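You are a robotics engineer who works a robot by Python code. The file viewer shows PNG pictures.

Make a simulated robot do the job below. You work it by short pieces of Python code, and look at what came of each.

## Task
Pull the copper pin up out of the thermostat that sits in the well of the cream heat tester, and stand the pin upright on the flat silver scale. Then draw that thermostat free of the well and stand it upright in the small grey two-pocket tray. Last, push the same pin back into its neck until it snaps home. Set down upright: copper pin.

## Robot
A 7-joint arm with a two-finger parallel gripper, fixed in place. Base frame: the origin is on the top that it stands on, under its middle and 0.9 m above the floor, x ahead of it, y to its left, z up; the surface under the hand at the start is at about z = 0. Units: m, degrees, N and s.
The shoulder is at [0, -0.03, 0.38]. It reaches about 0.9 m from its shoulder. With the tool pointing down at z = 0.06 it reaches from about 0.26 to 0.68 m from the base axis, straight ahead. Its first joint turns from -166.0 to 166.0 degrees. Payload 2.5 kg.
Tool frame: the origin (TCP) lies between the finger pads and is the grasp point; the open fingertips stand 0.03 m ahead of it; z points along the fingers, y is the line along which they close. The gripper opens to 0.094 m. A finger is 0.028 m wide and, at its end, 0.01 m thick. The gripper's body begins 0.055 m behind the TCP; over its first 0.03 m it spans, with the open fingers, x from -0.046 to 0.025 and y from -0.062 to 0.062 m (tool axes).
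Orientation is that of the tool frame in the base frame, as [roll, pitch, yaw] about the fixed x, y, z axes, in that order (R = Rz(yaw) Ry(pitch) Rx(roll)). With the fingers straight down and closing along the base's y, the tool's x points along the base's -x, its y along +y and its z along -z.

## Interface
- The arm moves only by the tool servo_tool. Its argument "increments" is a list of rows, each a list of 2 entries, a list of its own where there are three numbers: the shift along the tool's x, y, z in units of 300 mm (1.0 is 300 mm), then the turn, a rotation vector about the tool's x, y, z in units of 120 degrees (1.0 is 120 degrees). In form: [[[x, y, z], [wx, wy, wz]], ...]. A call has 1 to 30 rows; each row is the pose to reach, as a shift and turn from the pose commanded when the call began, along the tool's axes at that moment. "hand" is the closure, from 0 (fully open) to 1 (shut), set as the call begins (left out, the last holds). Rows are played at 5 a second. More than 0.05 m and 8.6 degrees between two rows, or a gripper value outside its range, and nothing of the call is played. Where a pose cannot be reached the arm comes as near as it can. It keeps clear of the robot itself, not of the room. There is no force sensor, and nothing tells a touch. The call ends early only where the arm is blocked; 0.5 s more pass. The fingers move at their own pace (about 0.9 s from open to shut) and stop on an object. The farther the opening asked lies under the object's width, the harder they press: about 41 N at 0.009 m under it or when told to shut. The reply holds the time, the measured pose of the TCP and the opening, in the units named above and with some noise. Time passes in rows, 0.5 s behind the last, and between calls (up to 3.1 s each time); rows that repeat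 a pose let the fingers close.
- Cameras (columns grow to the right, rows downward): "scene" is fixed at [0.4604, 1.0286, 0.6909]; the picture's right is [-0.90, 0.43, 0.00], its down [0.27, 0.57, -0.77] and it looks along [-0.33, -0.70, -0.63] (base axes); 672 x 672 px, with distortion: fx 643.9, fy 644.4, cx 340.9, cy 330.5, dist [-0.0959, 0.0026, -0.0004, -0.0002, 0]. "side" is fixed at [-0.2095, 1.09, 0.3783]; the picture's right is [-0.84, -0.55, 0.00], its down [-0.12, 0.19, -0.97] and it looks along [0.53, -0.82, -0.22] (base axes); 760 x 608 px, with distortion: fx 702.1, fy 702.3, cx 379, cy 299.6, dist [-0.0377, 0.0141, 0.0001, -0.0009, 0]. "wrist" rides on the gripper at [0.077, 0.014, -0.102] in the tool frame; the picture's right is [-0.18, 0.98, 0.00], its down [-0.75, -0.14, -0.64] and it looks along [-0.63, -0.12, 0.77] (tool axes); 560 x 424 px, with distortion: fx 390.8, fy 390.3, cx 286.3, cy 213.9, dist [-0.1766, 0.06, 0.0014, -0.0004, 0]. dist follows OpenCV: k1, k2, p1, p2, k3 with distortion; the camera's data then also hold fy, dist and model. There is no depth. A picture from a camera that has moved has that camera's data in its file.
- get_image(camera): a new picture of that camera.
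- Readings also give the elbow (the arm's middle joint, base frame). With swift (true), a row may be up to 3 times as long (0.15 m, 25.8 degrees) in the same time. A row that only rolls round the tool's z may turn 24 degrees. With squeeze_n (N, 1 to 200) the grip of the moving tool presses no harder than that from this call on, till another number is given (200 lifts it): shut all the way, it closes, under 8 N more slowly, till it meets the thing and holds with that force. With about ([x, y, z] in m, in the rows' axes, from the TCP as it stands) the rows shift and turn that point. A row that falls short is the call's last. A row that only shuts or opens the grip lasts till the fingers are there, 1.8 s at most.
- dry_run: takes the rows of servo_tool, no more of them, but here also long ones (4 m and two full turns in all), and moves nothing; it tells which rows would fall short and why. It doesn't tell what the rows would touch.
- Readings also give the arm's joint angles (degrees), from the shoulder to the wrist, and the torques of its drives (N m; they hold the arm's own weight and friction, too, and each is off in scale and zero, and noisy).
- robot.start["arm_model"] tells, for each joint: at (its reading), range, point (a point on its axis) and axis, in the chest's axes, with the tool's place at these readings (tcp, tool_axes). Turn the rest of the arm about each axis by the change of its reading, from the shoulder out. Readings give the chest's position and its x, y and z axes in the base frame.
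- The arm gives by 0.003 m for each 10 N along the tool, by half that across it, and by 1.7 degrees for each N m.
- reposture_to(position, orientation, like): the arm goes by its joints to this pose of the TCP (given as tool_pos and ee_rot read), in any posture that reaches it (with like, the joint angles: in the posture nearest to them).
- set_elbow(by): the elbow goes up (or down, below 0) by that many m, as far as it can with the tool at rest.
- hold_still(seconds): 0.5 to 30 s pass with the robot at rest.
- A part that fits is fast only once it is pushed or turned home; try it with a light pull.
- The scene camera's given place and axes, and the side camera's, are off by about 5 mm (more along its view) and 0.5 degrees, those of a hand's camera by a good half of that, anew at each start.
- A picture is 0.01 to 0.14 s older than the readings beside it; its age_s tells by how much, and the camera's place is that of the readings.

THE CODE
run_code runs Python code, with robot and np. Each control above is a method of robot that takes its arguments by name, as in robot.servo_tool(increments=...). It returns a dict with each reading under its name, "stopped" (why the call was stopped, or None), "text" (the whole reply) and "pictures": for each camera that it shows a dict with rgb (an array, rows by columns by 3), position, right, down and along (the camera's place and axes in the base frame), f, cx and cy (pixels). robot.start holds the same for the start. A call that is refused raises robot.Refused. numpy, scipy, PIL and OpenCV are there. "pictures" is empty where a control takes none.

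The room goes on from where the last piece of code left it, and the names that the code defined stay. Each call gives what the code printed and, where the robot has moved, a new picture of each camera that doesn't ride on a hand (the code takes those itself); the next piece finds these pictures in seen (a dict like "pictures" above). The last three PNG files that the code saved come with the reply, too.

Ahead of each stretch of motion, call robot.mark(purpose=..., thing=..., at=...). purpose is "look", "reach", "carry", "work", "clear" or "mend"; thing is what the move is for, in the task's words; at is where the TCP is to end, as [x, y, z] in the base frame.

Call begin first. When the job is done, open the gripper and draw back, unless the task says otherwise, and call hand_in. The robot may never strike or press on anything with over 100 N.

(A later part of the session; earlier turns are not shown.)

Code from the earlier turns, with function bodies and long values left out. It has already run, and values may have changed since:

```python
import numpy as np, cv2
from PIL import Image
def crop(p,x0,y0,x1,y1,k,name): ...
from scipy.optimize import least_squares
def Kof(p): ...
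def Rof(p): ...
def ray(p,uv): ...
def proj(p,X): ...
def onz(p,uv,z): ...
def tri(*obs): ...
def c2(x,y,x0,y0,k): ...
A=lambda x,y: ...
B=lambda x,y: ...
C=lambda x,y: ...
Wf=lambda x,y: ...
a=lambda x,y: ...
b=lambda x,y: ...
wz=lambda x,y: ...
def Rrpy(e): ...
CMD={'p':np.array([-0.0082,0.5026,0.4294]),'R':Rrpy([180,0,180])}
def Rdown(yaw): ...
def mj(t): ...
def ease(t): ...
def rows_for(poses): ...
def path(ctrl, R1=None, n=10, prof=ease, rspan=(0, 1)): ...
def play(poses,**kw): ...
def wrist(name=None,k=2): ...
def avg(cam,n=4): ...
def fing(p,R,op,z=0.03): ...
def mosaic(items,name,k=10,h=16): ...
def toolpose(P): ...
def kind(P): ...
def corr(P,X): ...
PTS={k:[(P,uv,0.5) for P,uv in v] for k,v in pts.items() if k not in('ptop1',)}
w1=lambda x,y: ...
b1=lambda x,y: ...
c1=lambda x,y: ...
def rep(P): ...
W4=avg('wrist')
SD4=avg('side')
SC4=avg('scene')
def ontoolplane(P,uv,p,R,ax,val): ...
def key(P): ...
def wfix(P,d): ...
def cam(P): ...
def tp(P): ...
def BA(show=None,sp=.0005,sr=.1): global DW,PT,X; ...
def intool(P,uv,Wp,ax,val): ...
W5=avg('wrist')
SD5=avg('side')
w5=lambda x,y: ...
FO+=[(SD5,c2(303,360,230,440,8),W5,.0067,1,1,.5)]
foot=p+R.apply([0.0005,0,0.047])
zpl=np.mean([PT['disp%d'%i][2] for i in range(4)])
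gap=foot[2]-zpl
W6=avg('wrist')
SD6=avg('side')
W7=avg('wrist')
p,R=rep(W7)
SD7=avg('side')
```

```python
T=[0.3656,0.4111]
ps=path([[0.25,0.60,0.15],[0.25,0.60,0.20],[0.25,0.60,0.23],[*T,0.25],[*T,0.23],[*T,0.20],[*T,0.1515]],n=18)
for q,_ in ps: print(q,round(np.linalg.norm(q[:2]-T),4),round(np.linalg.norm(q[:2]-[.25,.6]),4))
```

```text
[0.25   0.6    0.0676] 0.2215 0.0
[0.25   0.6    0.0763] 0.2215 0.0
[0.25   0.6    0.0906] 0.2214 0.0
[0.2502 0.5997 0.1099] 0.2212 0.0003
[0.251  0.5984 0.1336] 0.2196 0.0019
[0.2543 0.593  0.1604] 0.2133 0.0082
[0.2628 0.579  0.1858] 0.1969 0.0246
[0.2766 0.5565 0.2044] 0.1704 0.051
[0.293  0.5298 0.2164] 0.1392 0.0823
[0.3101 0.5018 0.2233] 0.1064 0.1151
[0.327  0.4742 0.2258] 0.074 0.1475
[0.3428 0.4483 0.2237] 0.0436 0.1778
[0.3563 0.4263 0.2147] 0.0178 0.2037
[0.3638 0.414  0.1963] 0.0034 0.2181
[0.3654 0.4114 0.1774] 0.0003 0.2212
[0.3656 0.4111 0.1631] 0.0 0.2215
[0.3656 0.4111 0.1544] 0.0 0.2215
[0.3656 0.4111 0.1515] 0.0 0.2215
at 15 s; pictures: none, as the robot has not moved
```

```python
robot.mark(purpose='reach',thing='thermostat',at=[0.3655,0.4106,0.150])
r=play(ps)
W8=avg('wrist');p,R=rep(W8)
crop(W8,190,60,390,260,6,'a.png')
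SD8=avg('side');SC8=avg('scene')
crop(SD8,255,280,345,380,9,'b.png')
crop(SC8,160,325,250,425,9,'c.png')
print('neck in tool',R.inv().apply(PT['neck']-p),(proj(cam(W8),PT['neck'])-[190,60]+.5)*6-.5)
```

```text
cmd [0.3656 0.4111 0.1515] | got [0.3652, 0.4111, 0.1502] [-179.8, -0.1, 135.2] open 0.0376 stopped None t 18.6
  q [-44.5, 55.1, 9.6, 80.9, -10.9, 45.0, 102.6] tau [1.15, -22.36, 2.62, -3.79, -0.02, 0.11, -0.06]
  tool by cam [0.3653 0.4114 0.1502] [-179.7297   -0.1503  135.1455] err [-0.2724  0.316  -1.3352]
neck in tool [-0.0008 -0.0004  0.0157] [582.4497 703.3403]
at 19 s; pictures: scene, side, a.png, b.png, c.png
```

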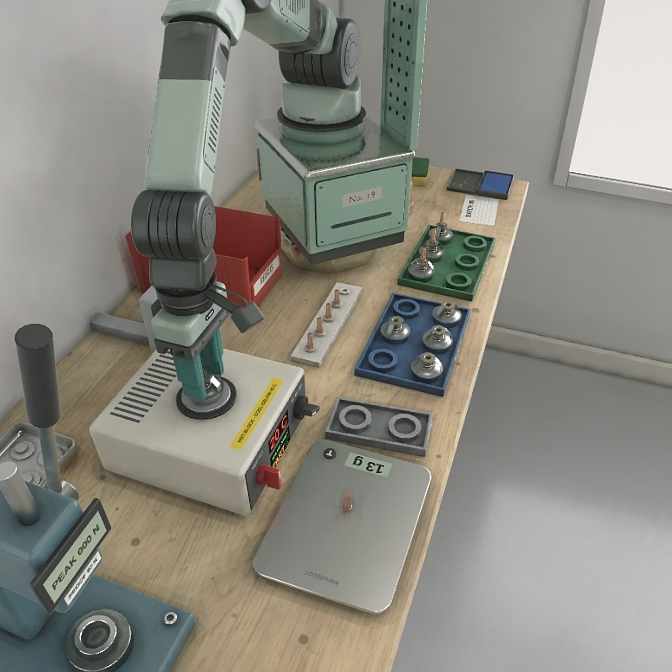

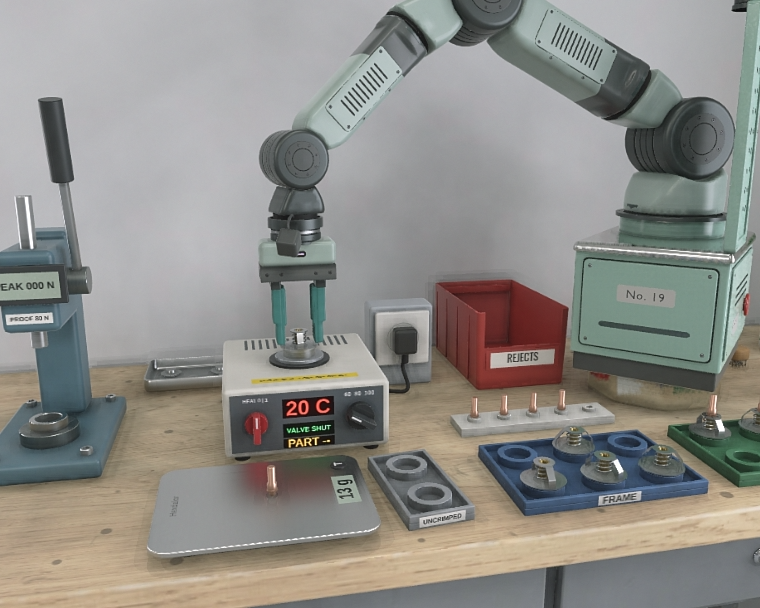

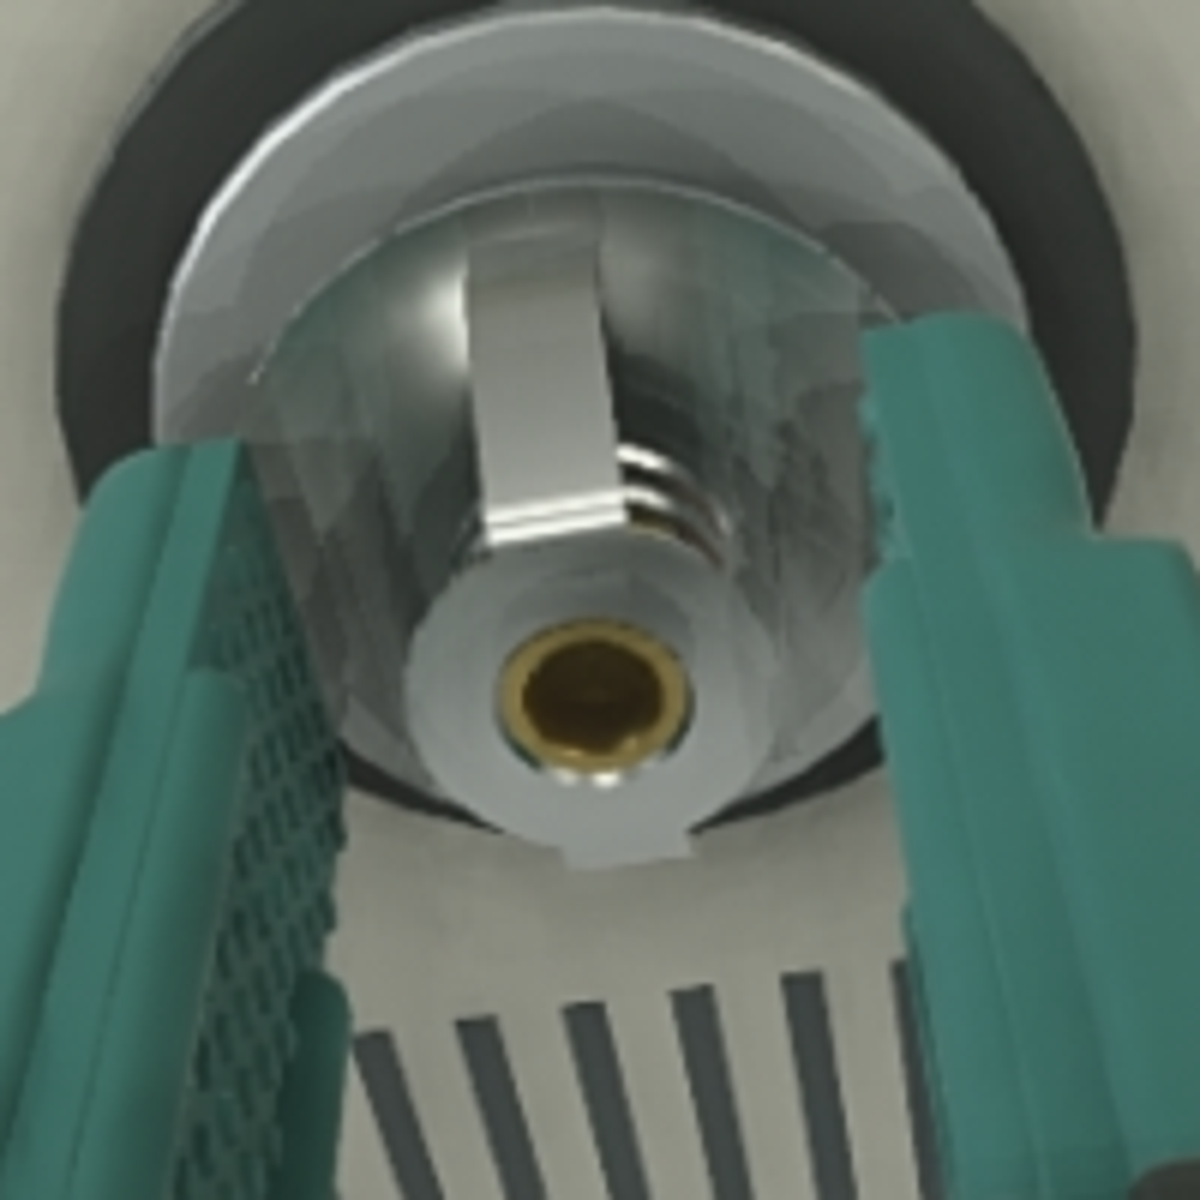

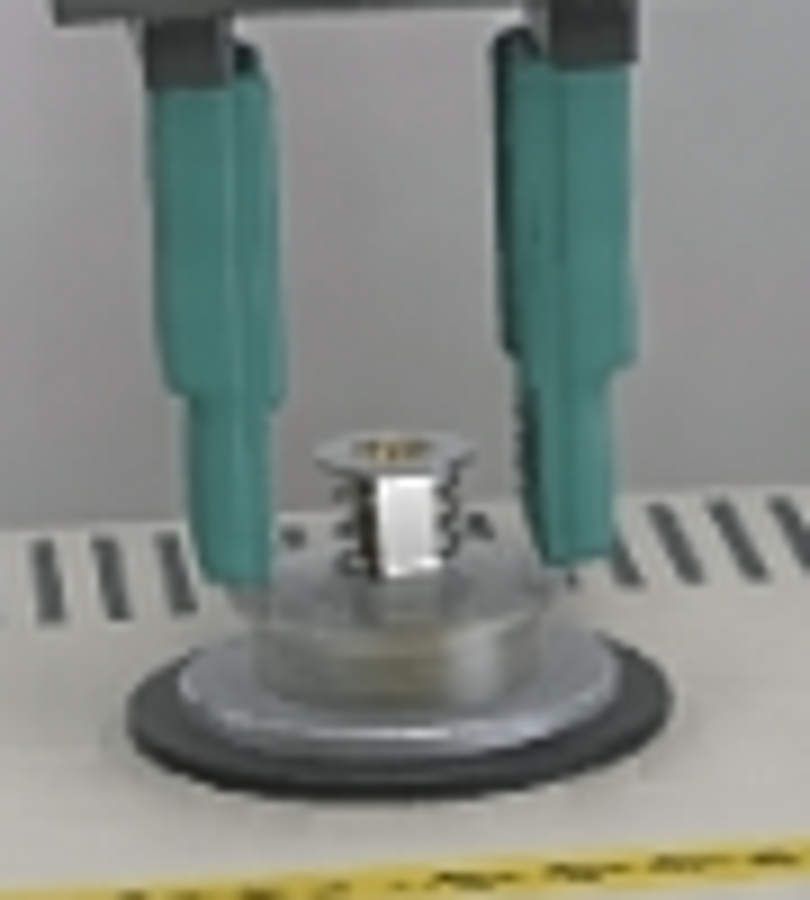

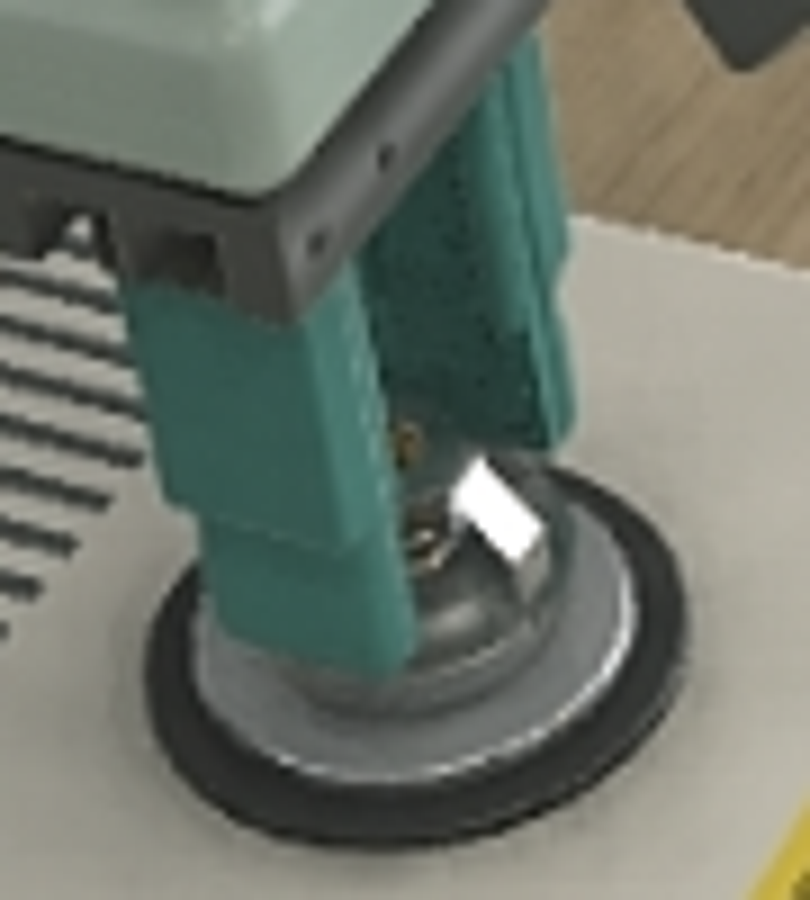

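```python
r=play([(CMD['p'],CMD['R'])],hand=1.0)
W9=avg('wrist');p,R=rep(W9)
crop(W9,190,60,390,260,6,'a.png')
SD9=avg('side')
crop(SD9,255,280,345,380,9,'b.png')
```

```text
cmd [0.3656 0.4111 0.1515] | got [0.3653, 0.4111, 0.1505] [-179.9, -0.1, 135.2] open 0.021 stopped None t 19.4
  q [-44.5, 55.1, 9.6, 80.9, -10.9, 45.0, 102.6] tau [1.33, -21.03, 2.62, -3.56, 0.01, 0.18, -0.15]
  tool by cam [0.3655 0.4114 0.1504] [-179.7508   -0.1466  135.1412] err [-0.1464  0.3345 -1.1356]
at 19 s; pictures: scene, side, a.png, b.png
```

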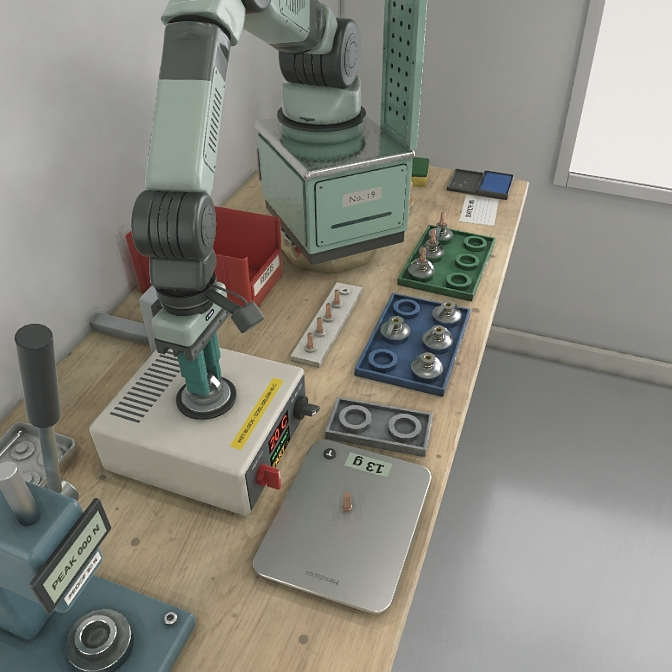

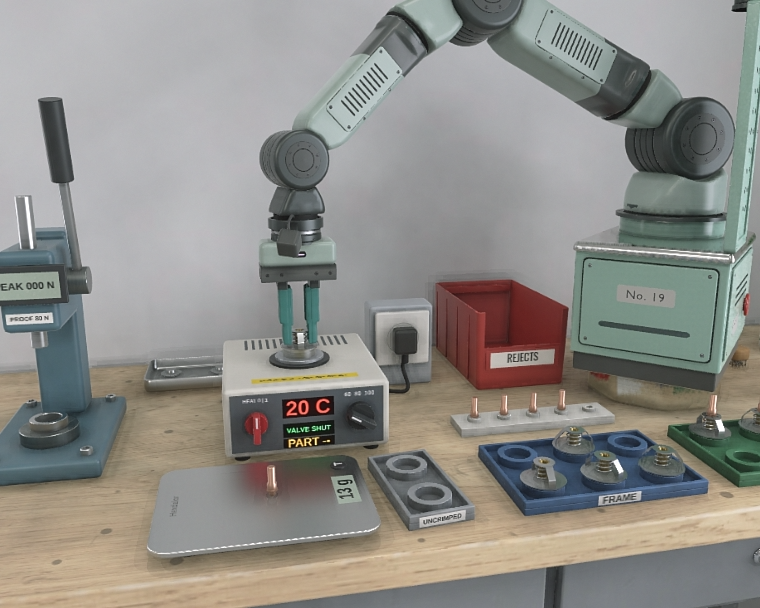

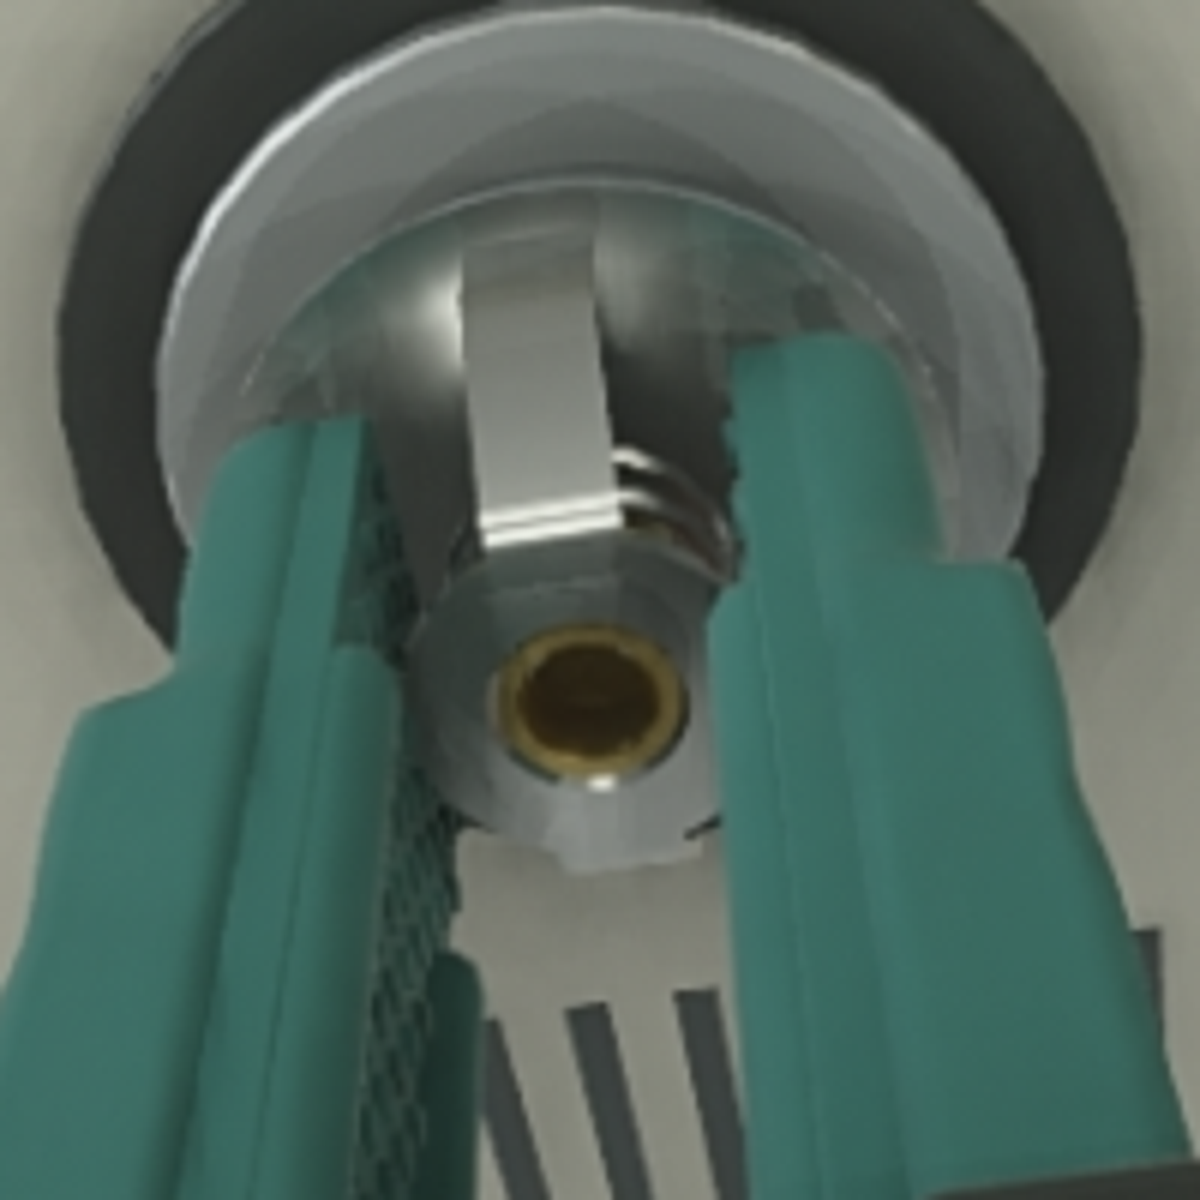

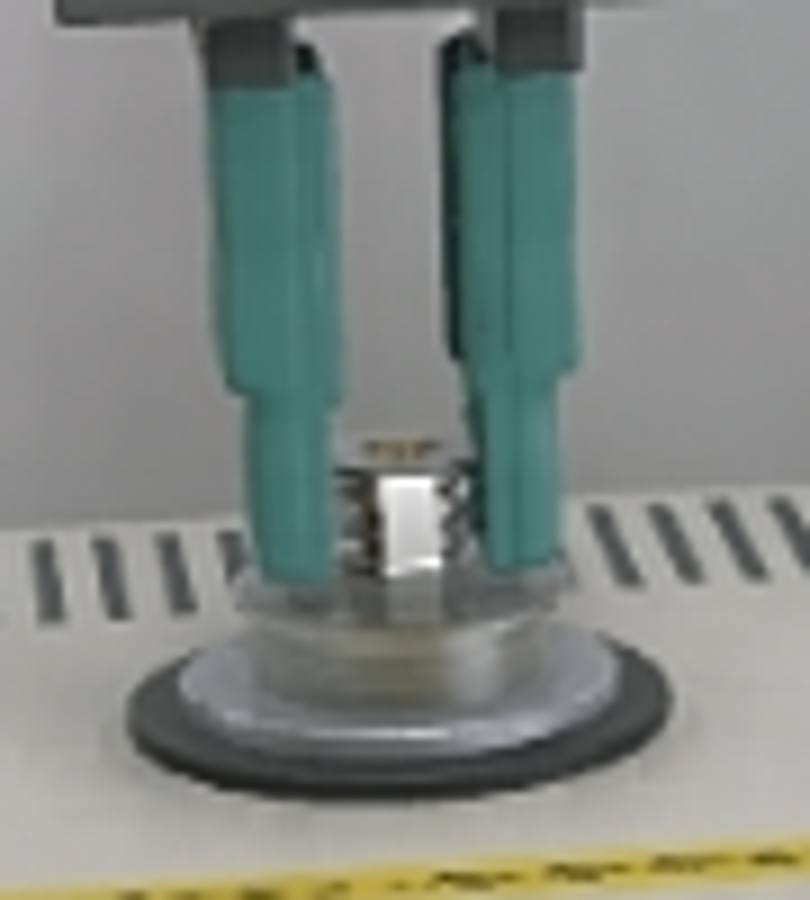

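```python
robot.mark(purpose='work',thing='thermostat',at=[0.3655,0.411,0.19])
r=play(path([[0.3656,0.4111,0.192]],n=9,prof=mj))
W10=avg('wrist');p,R=rep(W10)
crop(W10,190,10,390,210,6,'a.png')
SD10=avg('side');SC10=avg('scene')
crop(SD10,255,280,345,380,9,'b.png')
crop(SC10,160,325,250,425,9,'c.png')
```

```text
cmd [0.3656 0.4111 0.192 ] | got [0.3653, 0.4126, 0.1917] [-179.8, -0.1, 135.2] open 0.0 stopped None t 21.5
  q [-44.4, 51.1, 10.0, 80.7, -10.0, 49.2, 102.1] tau [1.68, -21.93, 2.7, -3.92, 0.07, 0.31, -0.17]
  tool by cam [0.3647 0.4113 0.1905] [-179.7841   -0.229   135.1642] err [-0.8826  0.1967 -1.4543]
at 22 s; pictures: scene, side, a.png, b.png, c.png
```

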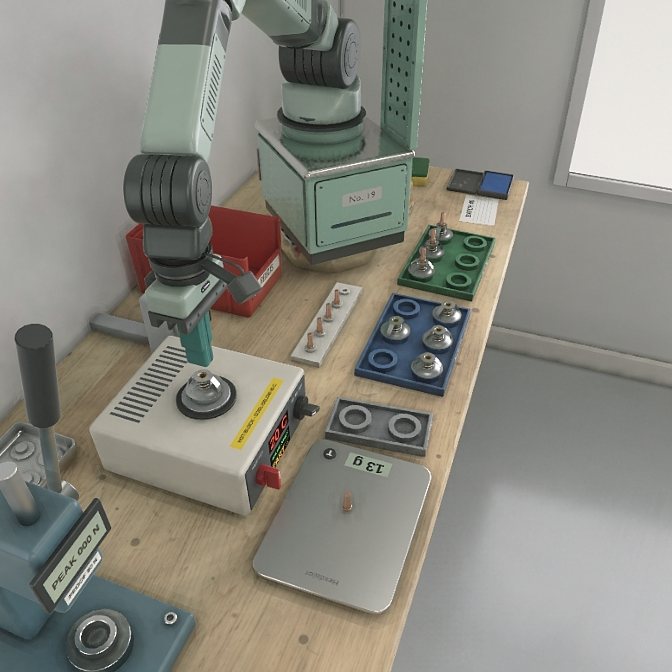

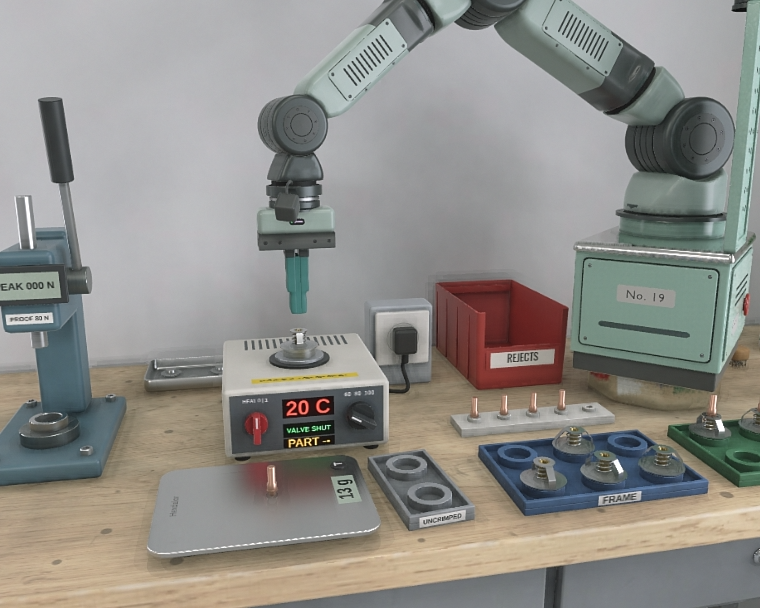

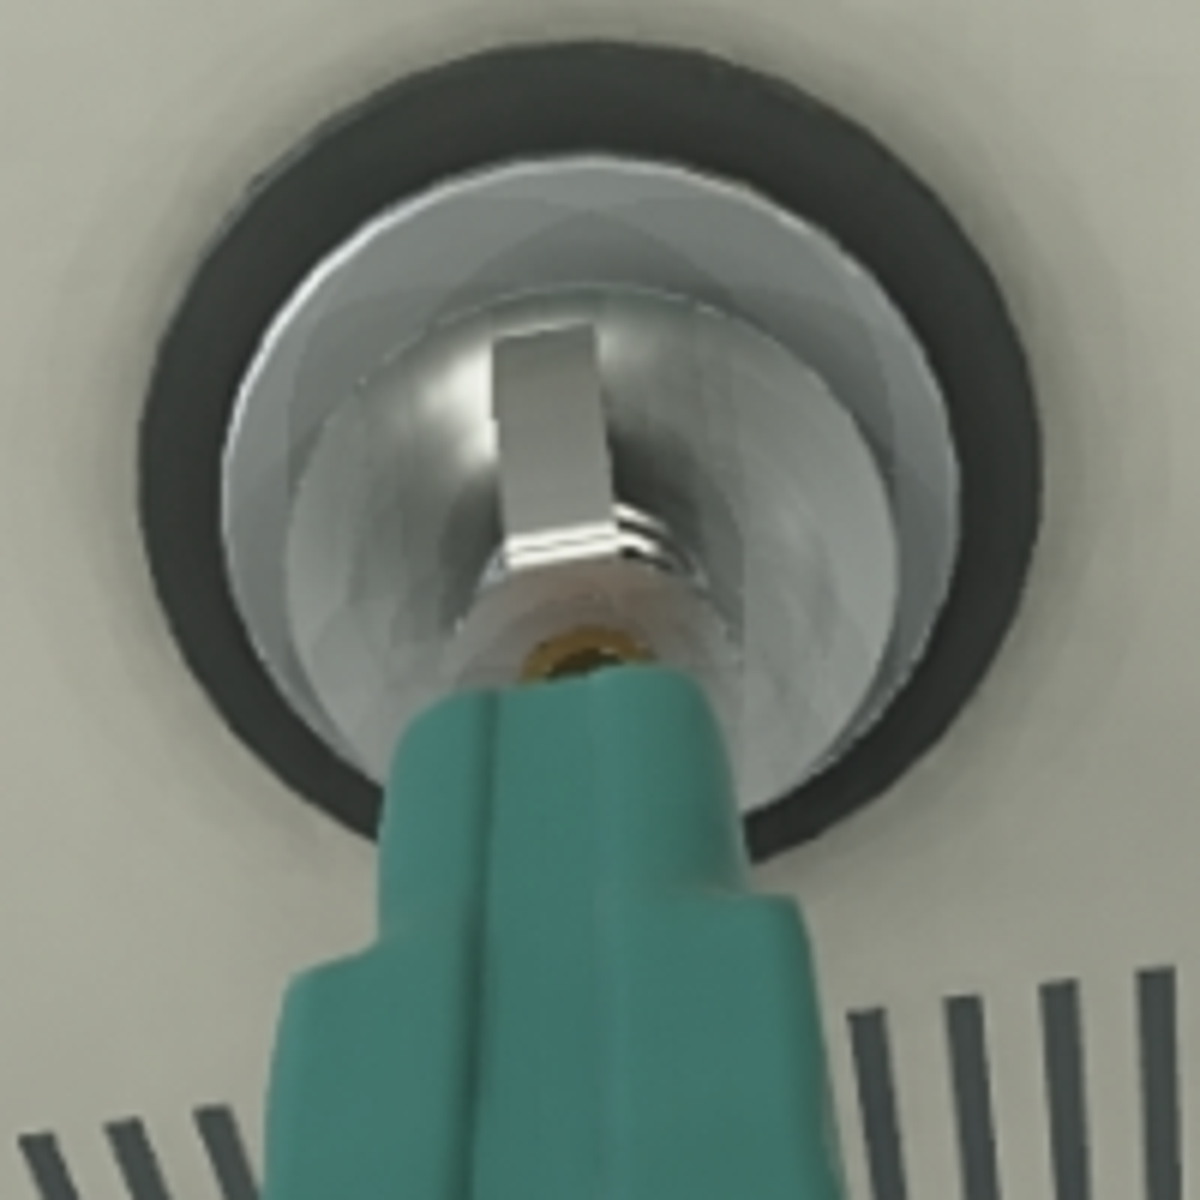

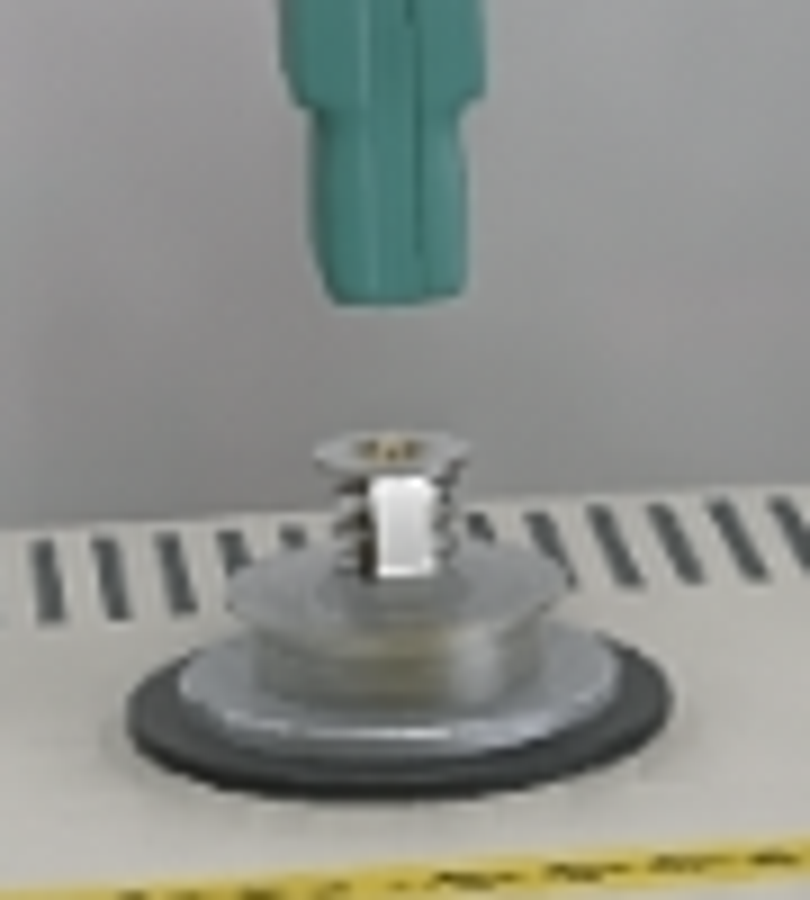

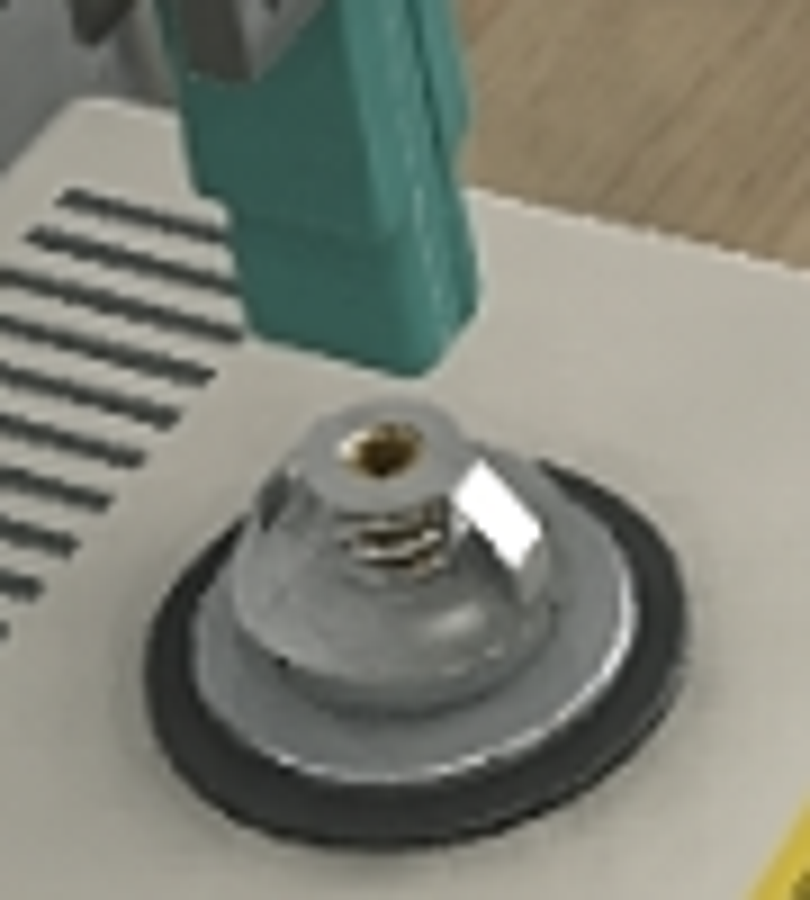

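```python
def shift(P,Q,box):
    x0,y0,x1,y1=box
    g=lambda p:cv2.cvtColor(p['rgb'][y0:y1,x0:x1],cv2.COLOR_RGB2GRAY).astype(np.float32)
    M=np.eye(2,3,dtype=np.float32)
    cc,M=cv2.findTransformECC(g(P),g(Q),M,cv2.MOTION_TRANSLATION,(3,100,1e-6),None,3); return M[:,2].round(2),round(cc,3)
print('tester',shift(SC4,SC10,(95,400,300,510)),shift(SD4,SD10,(222,372,390,460)),'thermo',shift(SD4,SD10,(280,325,316,360)))
def circ(c,r,n=72):
    a=np.linspace(0,2*np.pi,n,endpoint=False); return np.array(c)+r*np.c_[np.cos(a),np.sin(a),0*a]
def fitcirc(obs,c0,r0,fixz=None):
    def res(x):
        z=x[2] if fixz is None else fixz
        return np.array([np.linalg.norm(onz(cam(P),uv,z)[:2]-x[:2])-x[3] for P,uv in obs])*1000
    so=least_squares(res,np.r_[c0,r0],x_scale=.001); return so.x,so.fun.round(2)
w4=lambda x,y:(W4,c2(x,y,190,0,6)); d4=lambda x,y:(SD4,c2(x,y,255,250,9)); s4=lambda x,y:(SC4,c2(x,y,160,305,9))
print(fitcirc([w4(310,500),w4(850,500),w4(585,245),w4(780,330),w4(370,660),w4(800,655),w4(380,340),d4(227,868),d4(571,850),d4(400,900),s4(233,770),s4(390,862),s4(553,745)],[.3655,.4105,.113],.024))
crop(SD10,272,320,328,372,20,'a.png')
crop(SC10,175,365,240,420,18,'b.png')
crop(SD10,225,368,385,455,8,'c.png')
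```

```text
tester (array([0.  , 0.02], dtype=float32), 1.0) (array([0., 0.], dtype=float32), 1.0) thermo (array([-0.32,  0.1 ], dtype=float32), 0.945)
(array([0.3662, 0.4101, 0.1142, 0.0249]), array([ 0.49, -0.2 ,  0.45,  0.07,  0.23,  0.06, -0.11,  0.23,  0.59,
       -0.33, -1.12,  1.44, -1.8 ]))
at 22 s; pictures: a.png, b.png, c.png
```

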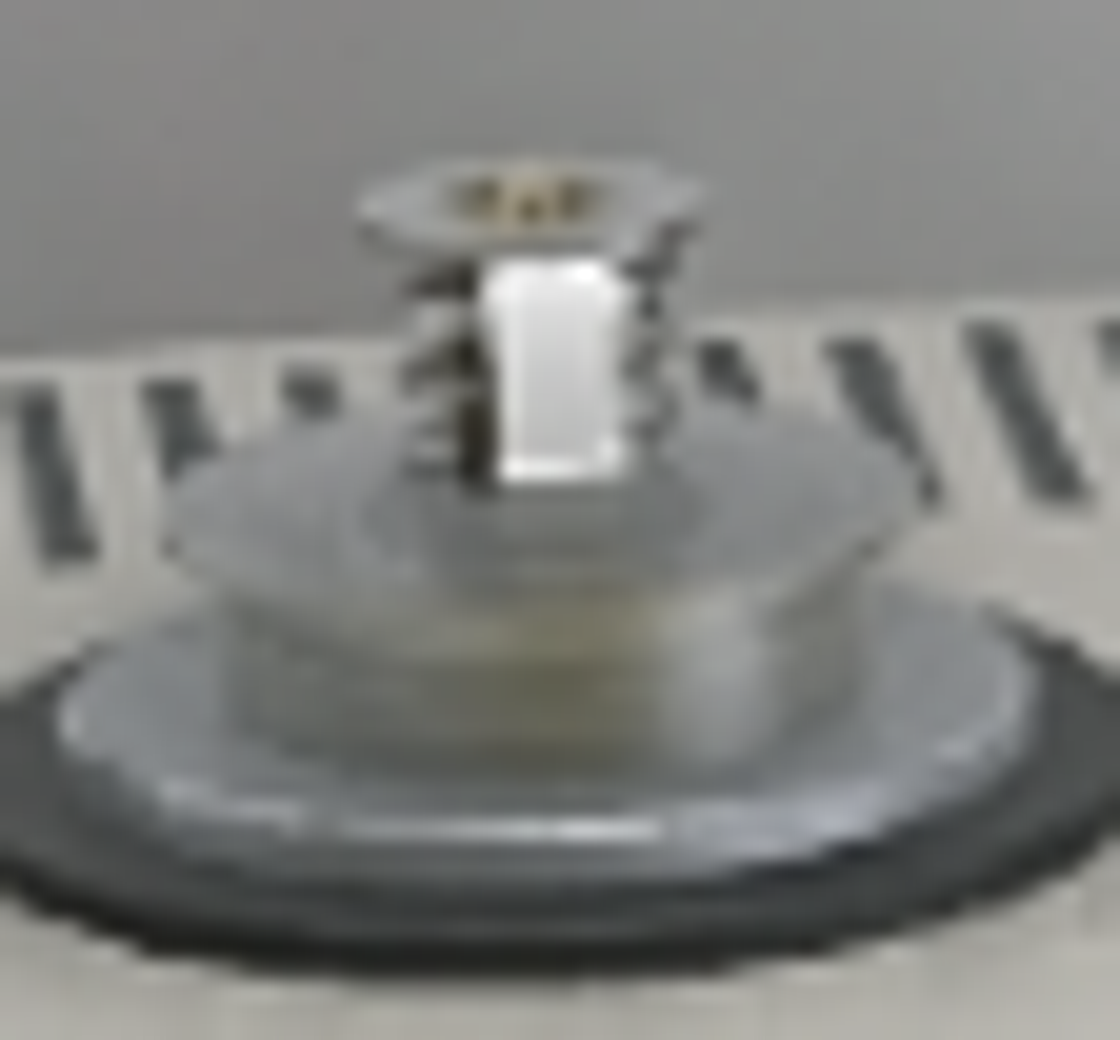

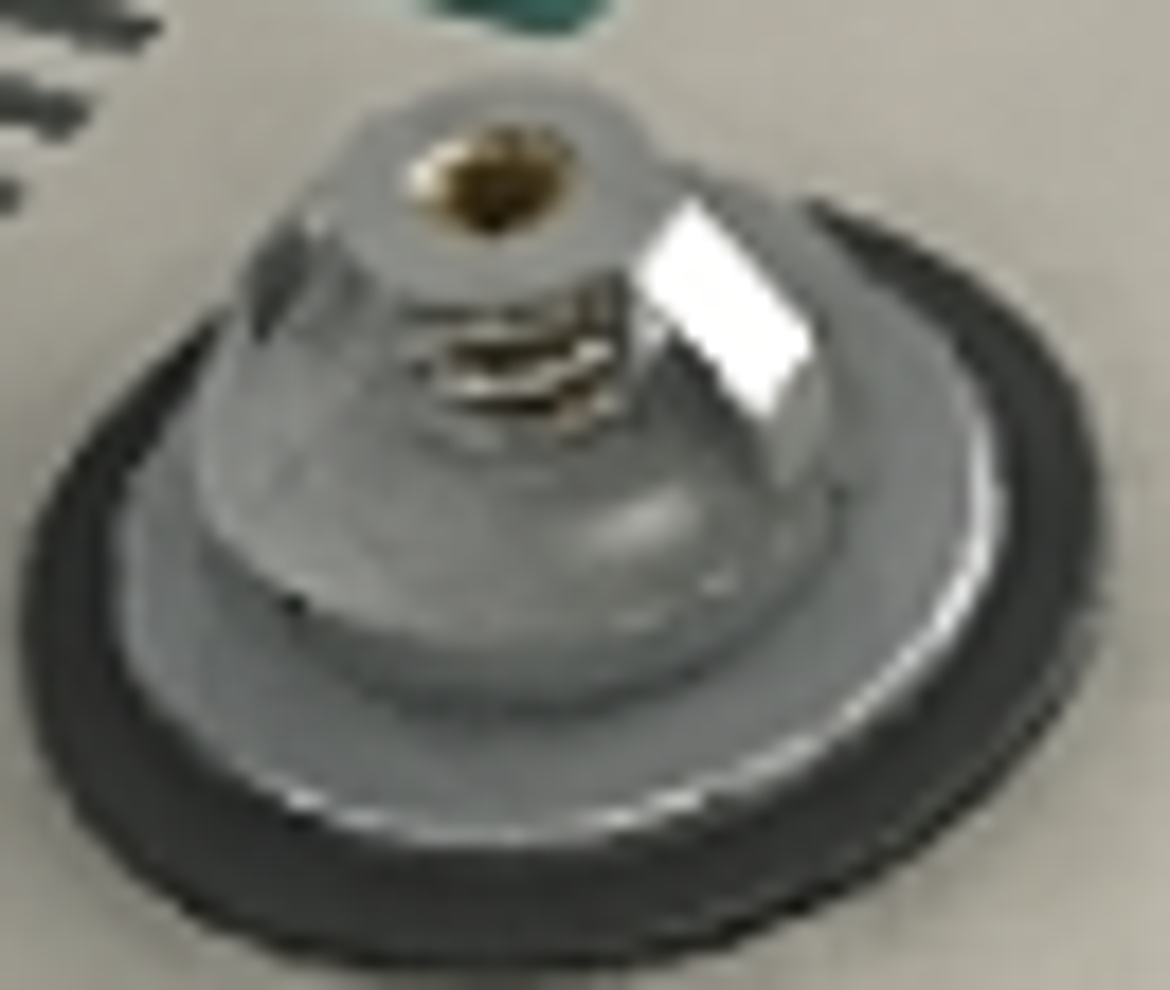

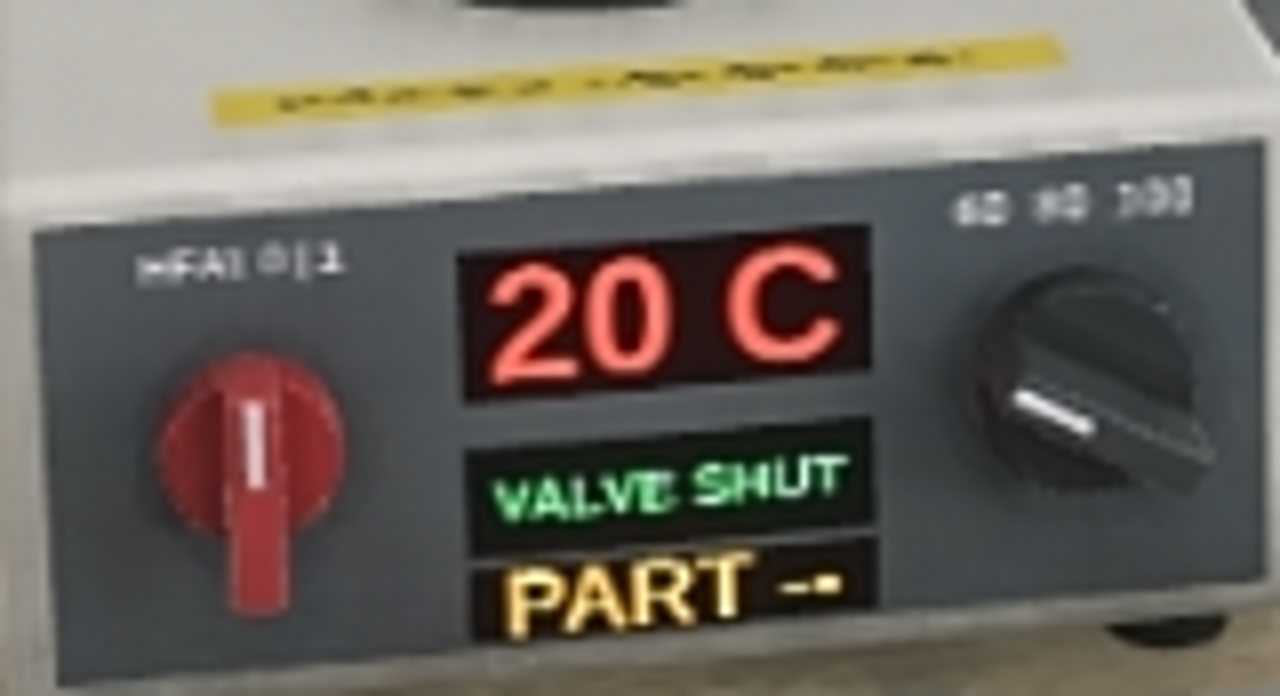

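```python
robot.mark(purpose='mend',thing='thermostat',at=[0.3655,0.4106,0.148])
r=play(path([[0.3656,0.4109,0.1493]],n=8,prof=mj),hand=0.6)
W11=avg('wrist');p,R=rep(W11)
crop(W11,190,60,390,260,6,'a.png')
SD11=avg('side')
crop(SD11,255,280,345,380,9,'b.png')
```

```text
cmd [0.3656 0.4109 0.1493] | got [0.3658, 0.4113, 0.1479] [-179.8, -0.1, 135.2] open 0.0381 stopped None t 23.9
  q [-44.8, 55.2, 9.0, 80.9, -10.3, 44.9, 102.2] tau [0.7, -21.51, 2.41, -4.18, 0.04, 0.18, -0.06]
  tool by cam [0.364  0.4099 0.1483] [-179.6696   -0.221   135.1122] err [-1.5734 -0.9967 -1.0148]
at 24 s; pictures: scene, side, a.png, b.png
```

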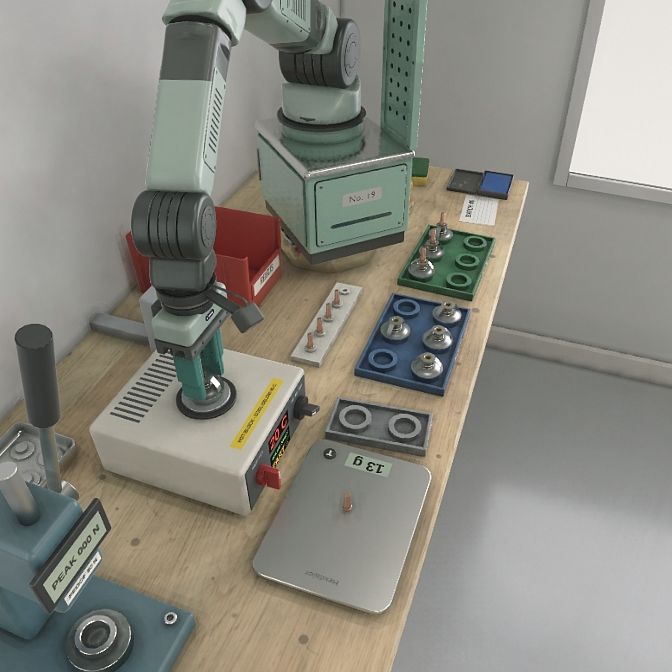

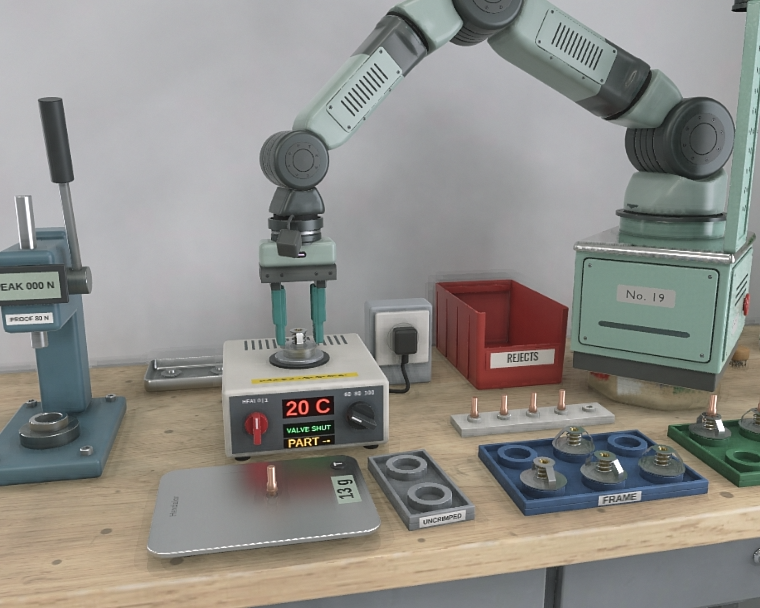

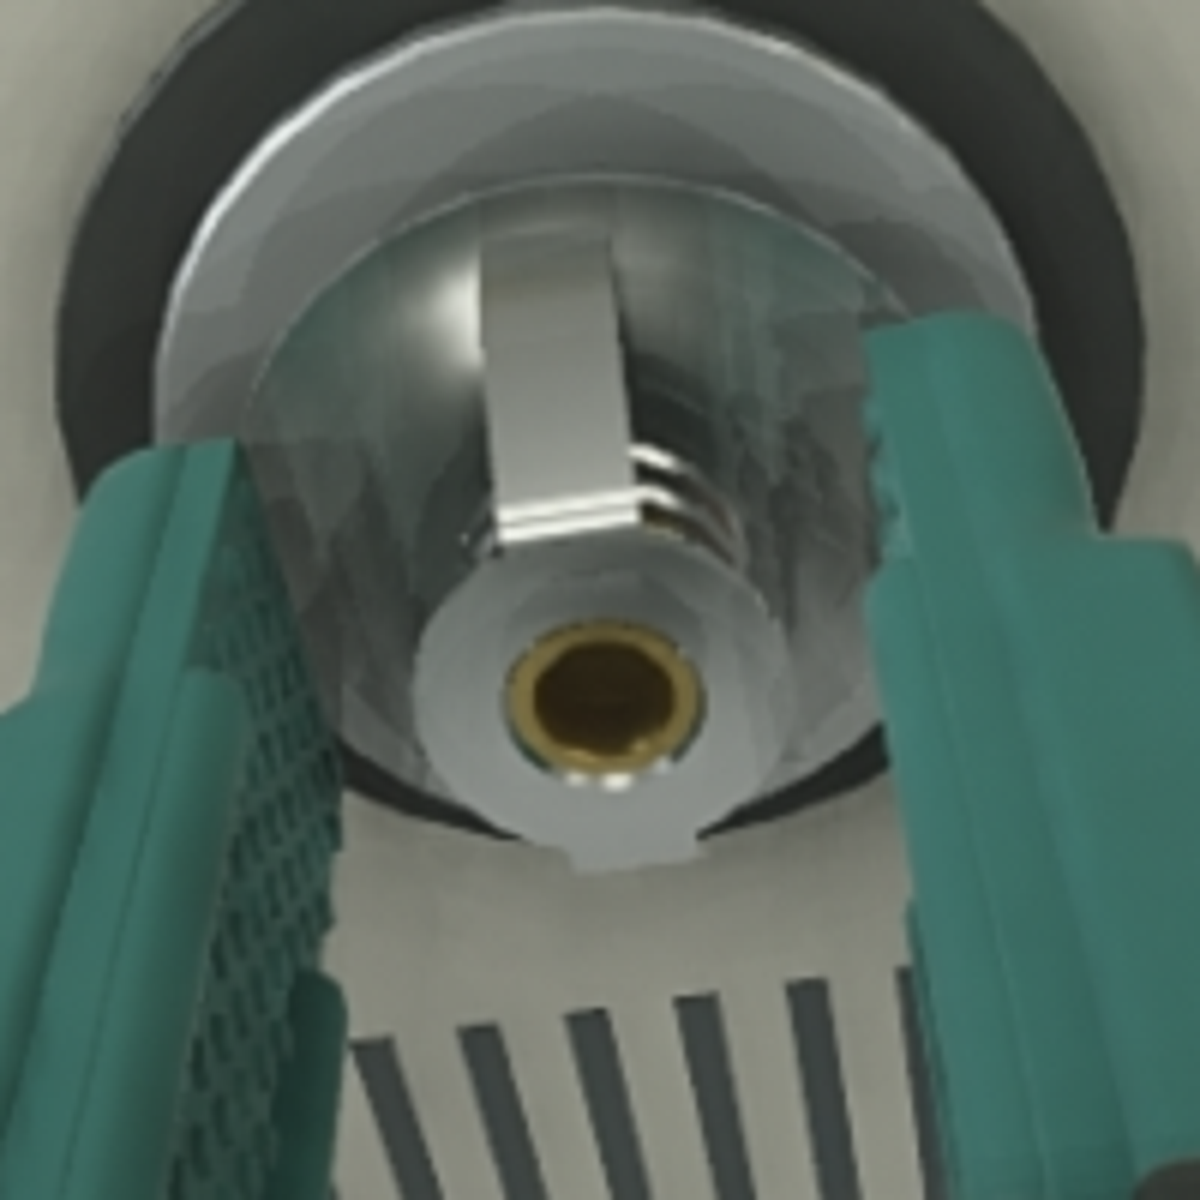

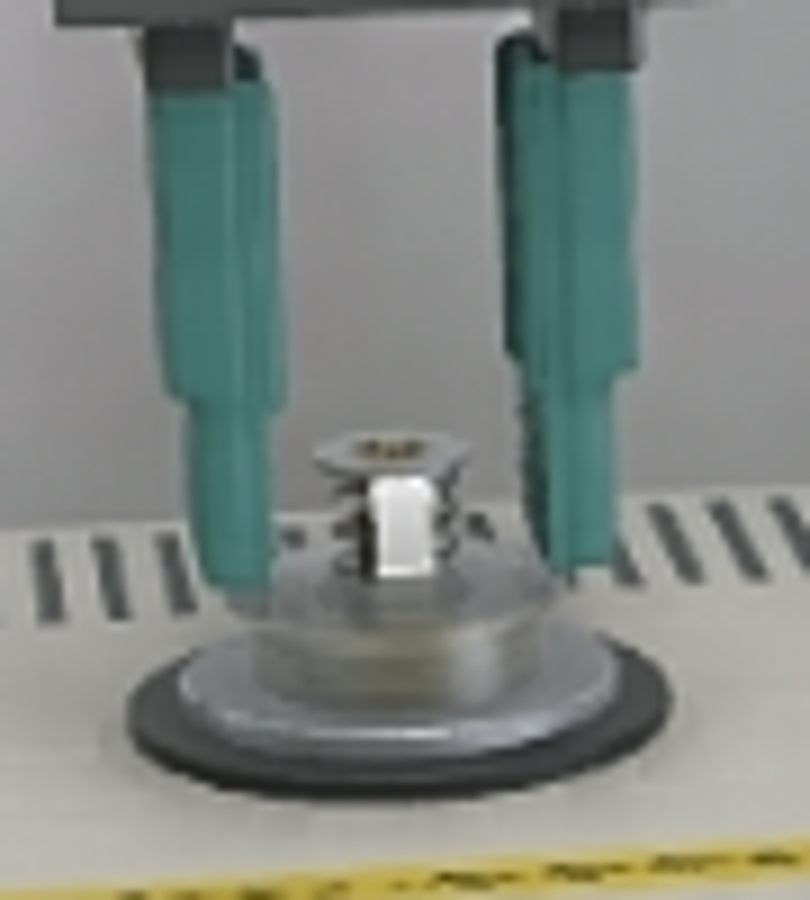

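```python
r0=play([(CMD['p'],CMD['R'])]*2,hand=1.0)
Wg=avg('wrist');SDg=avg('side')
robot.mark(purpose='work',thing='thermostat',at=[0.3655,0.4106,0.154])
r=play(path([[0.3656,0.4109,0.1553]],n=4))
def status(r):
    Wn=avg('wrist');Sn=avg('side')
    print('gripper body shift px',shift(SDg,Sn,(258,250,340,284)),'| flange px',shift(SDg,Sn,(284,347,314,356)),'| neck in wrist px',shift(Wg,Wn,(272,160,310,195)))
    print('dtau',np.array(r['joint torques'])-r0['joint torques'])
    crop(Wn,190,60,390,260,5,'a.png');crop(Sn,255,280,345,380,9,'b.png')
    return Wn,Sn
Wn,Sn=status(r)
```

```text
cmd [0.3656 0.4109 0.1493] | got [0.3657, 0.4116, 0.148] [-179.8, -0.1, 135.2] open 0.0211 stopped None t 24.9
  q [-44.8, 55.2, 9.0, 80.9, -10.3, 44.9, 102.2] tau [1.16, -21.48, 2.16, -3.45, 0.01, 0.32, -0.1]
cmd [0.3656 0.4109 0.1553] | got [0.3645, 0.4117, 0.1553] [-179.8, -0.1, 135.2] open 0.0211 stopped None t 26.0
  q [-44.8, 54.6, 9.1, 81.0, -10.2, 45.4, 102.1] tau [1.32, -22.48, 2.52, -3.61, 0.02, 0.35, -0.17]
gripper body shift px (array([ 0.  , -4.72], dtype=float32), 0.994) | flange px (array([0.58, 0.86], dtype=float32), 0.759) | neck in wrist px (array([0.  , 0.01], dtype=float32), 0.998)
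dtau [ 0.16 -1.    0.36 -0.16  0.01  0.03 -0.07]
at 26 s; pictures: scene, side, a.png, b.png
```

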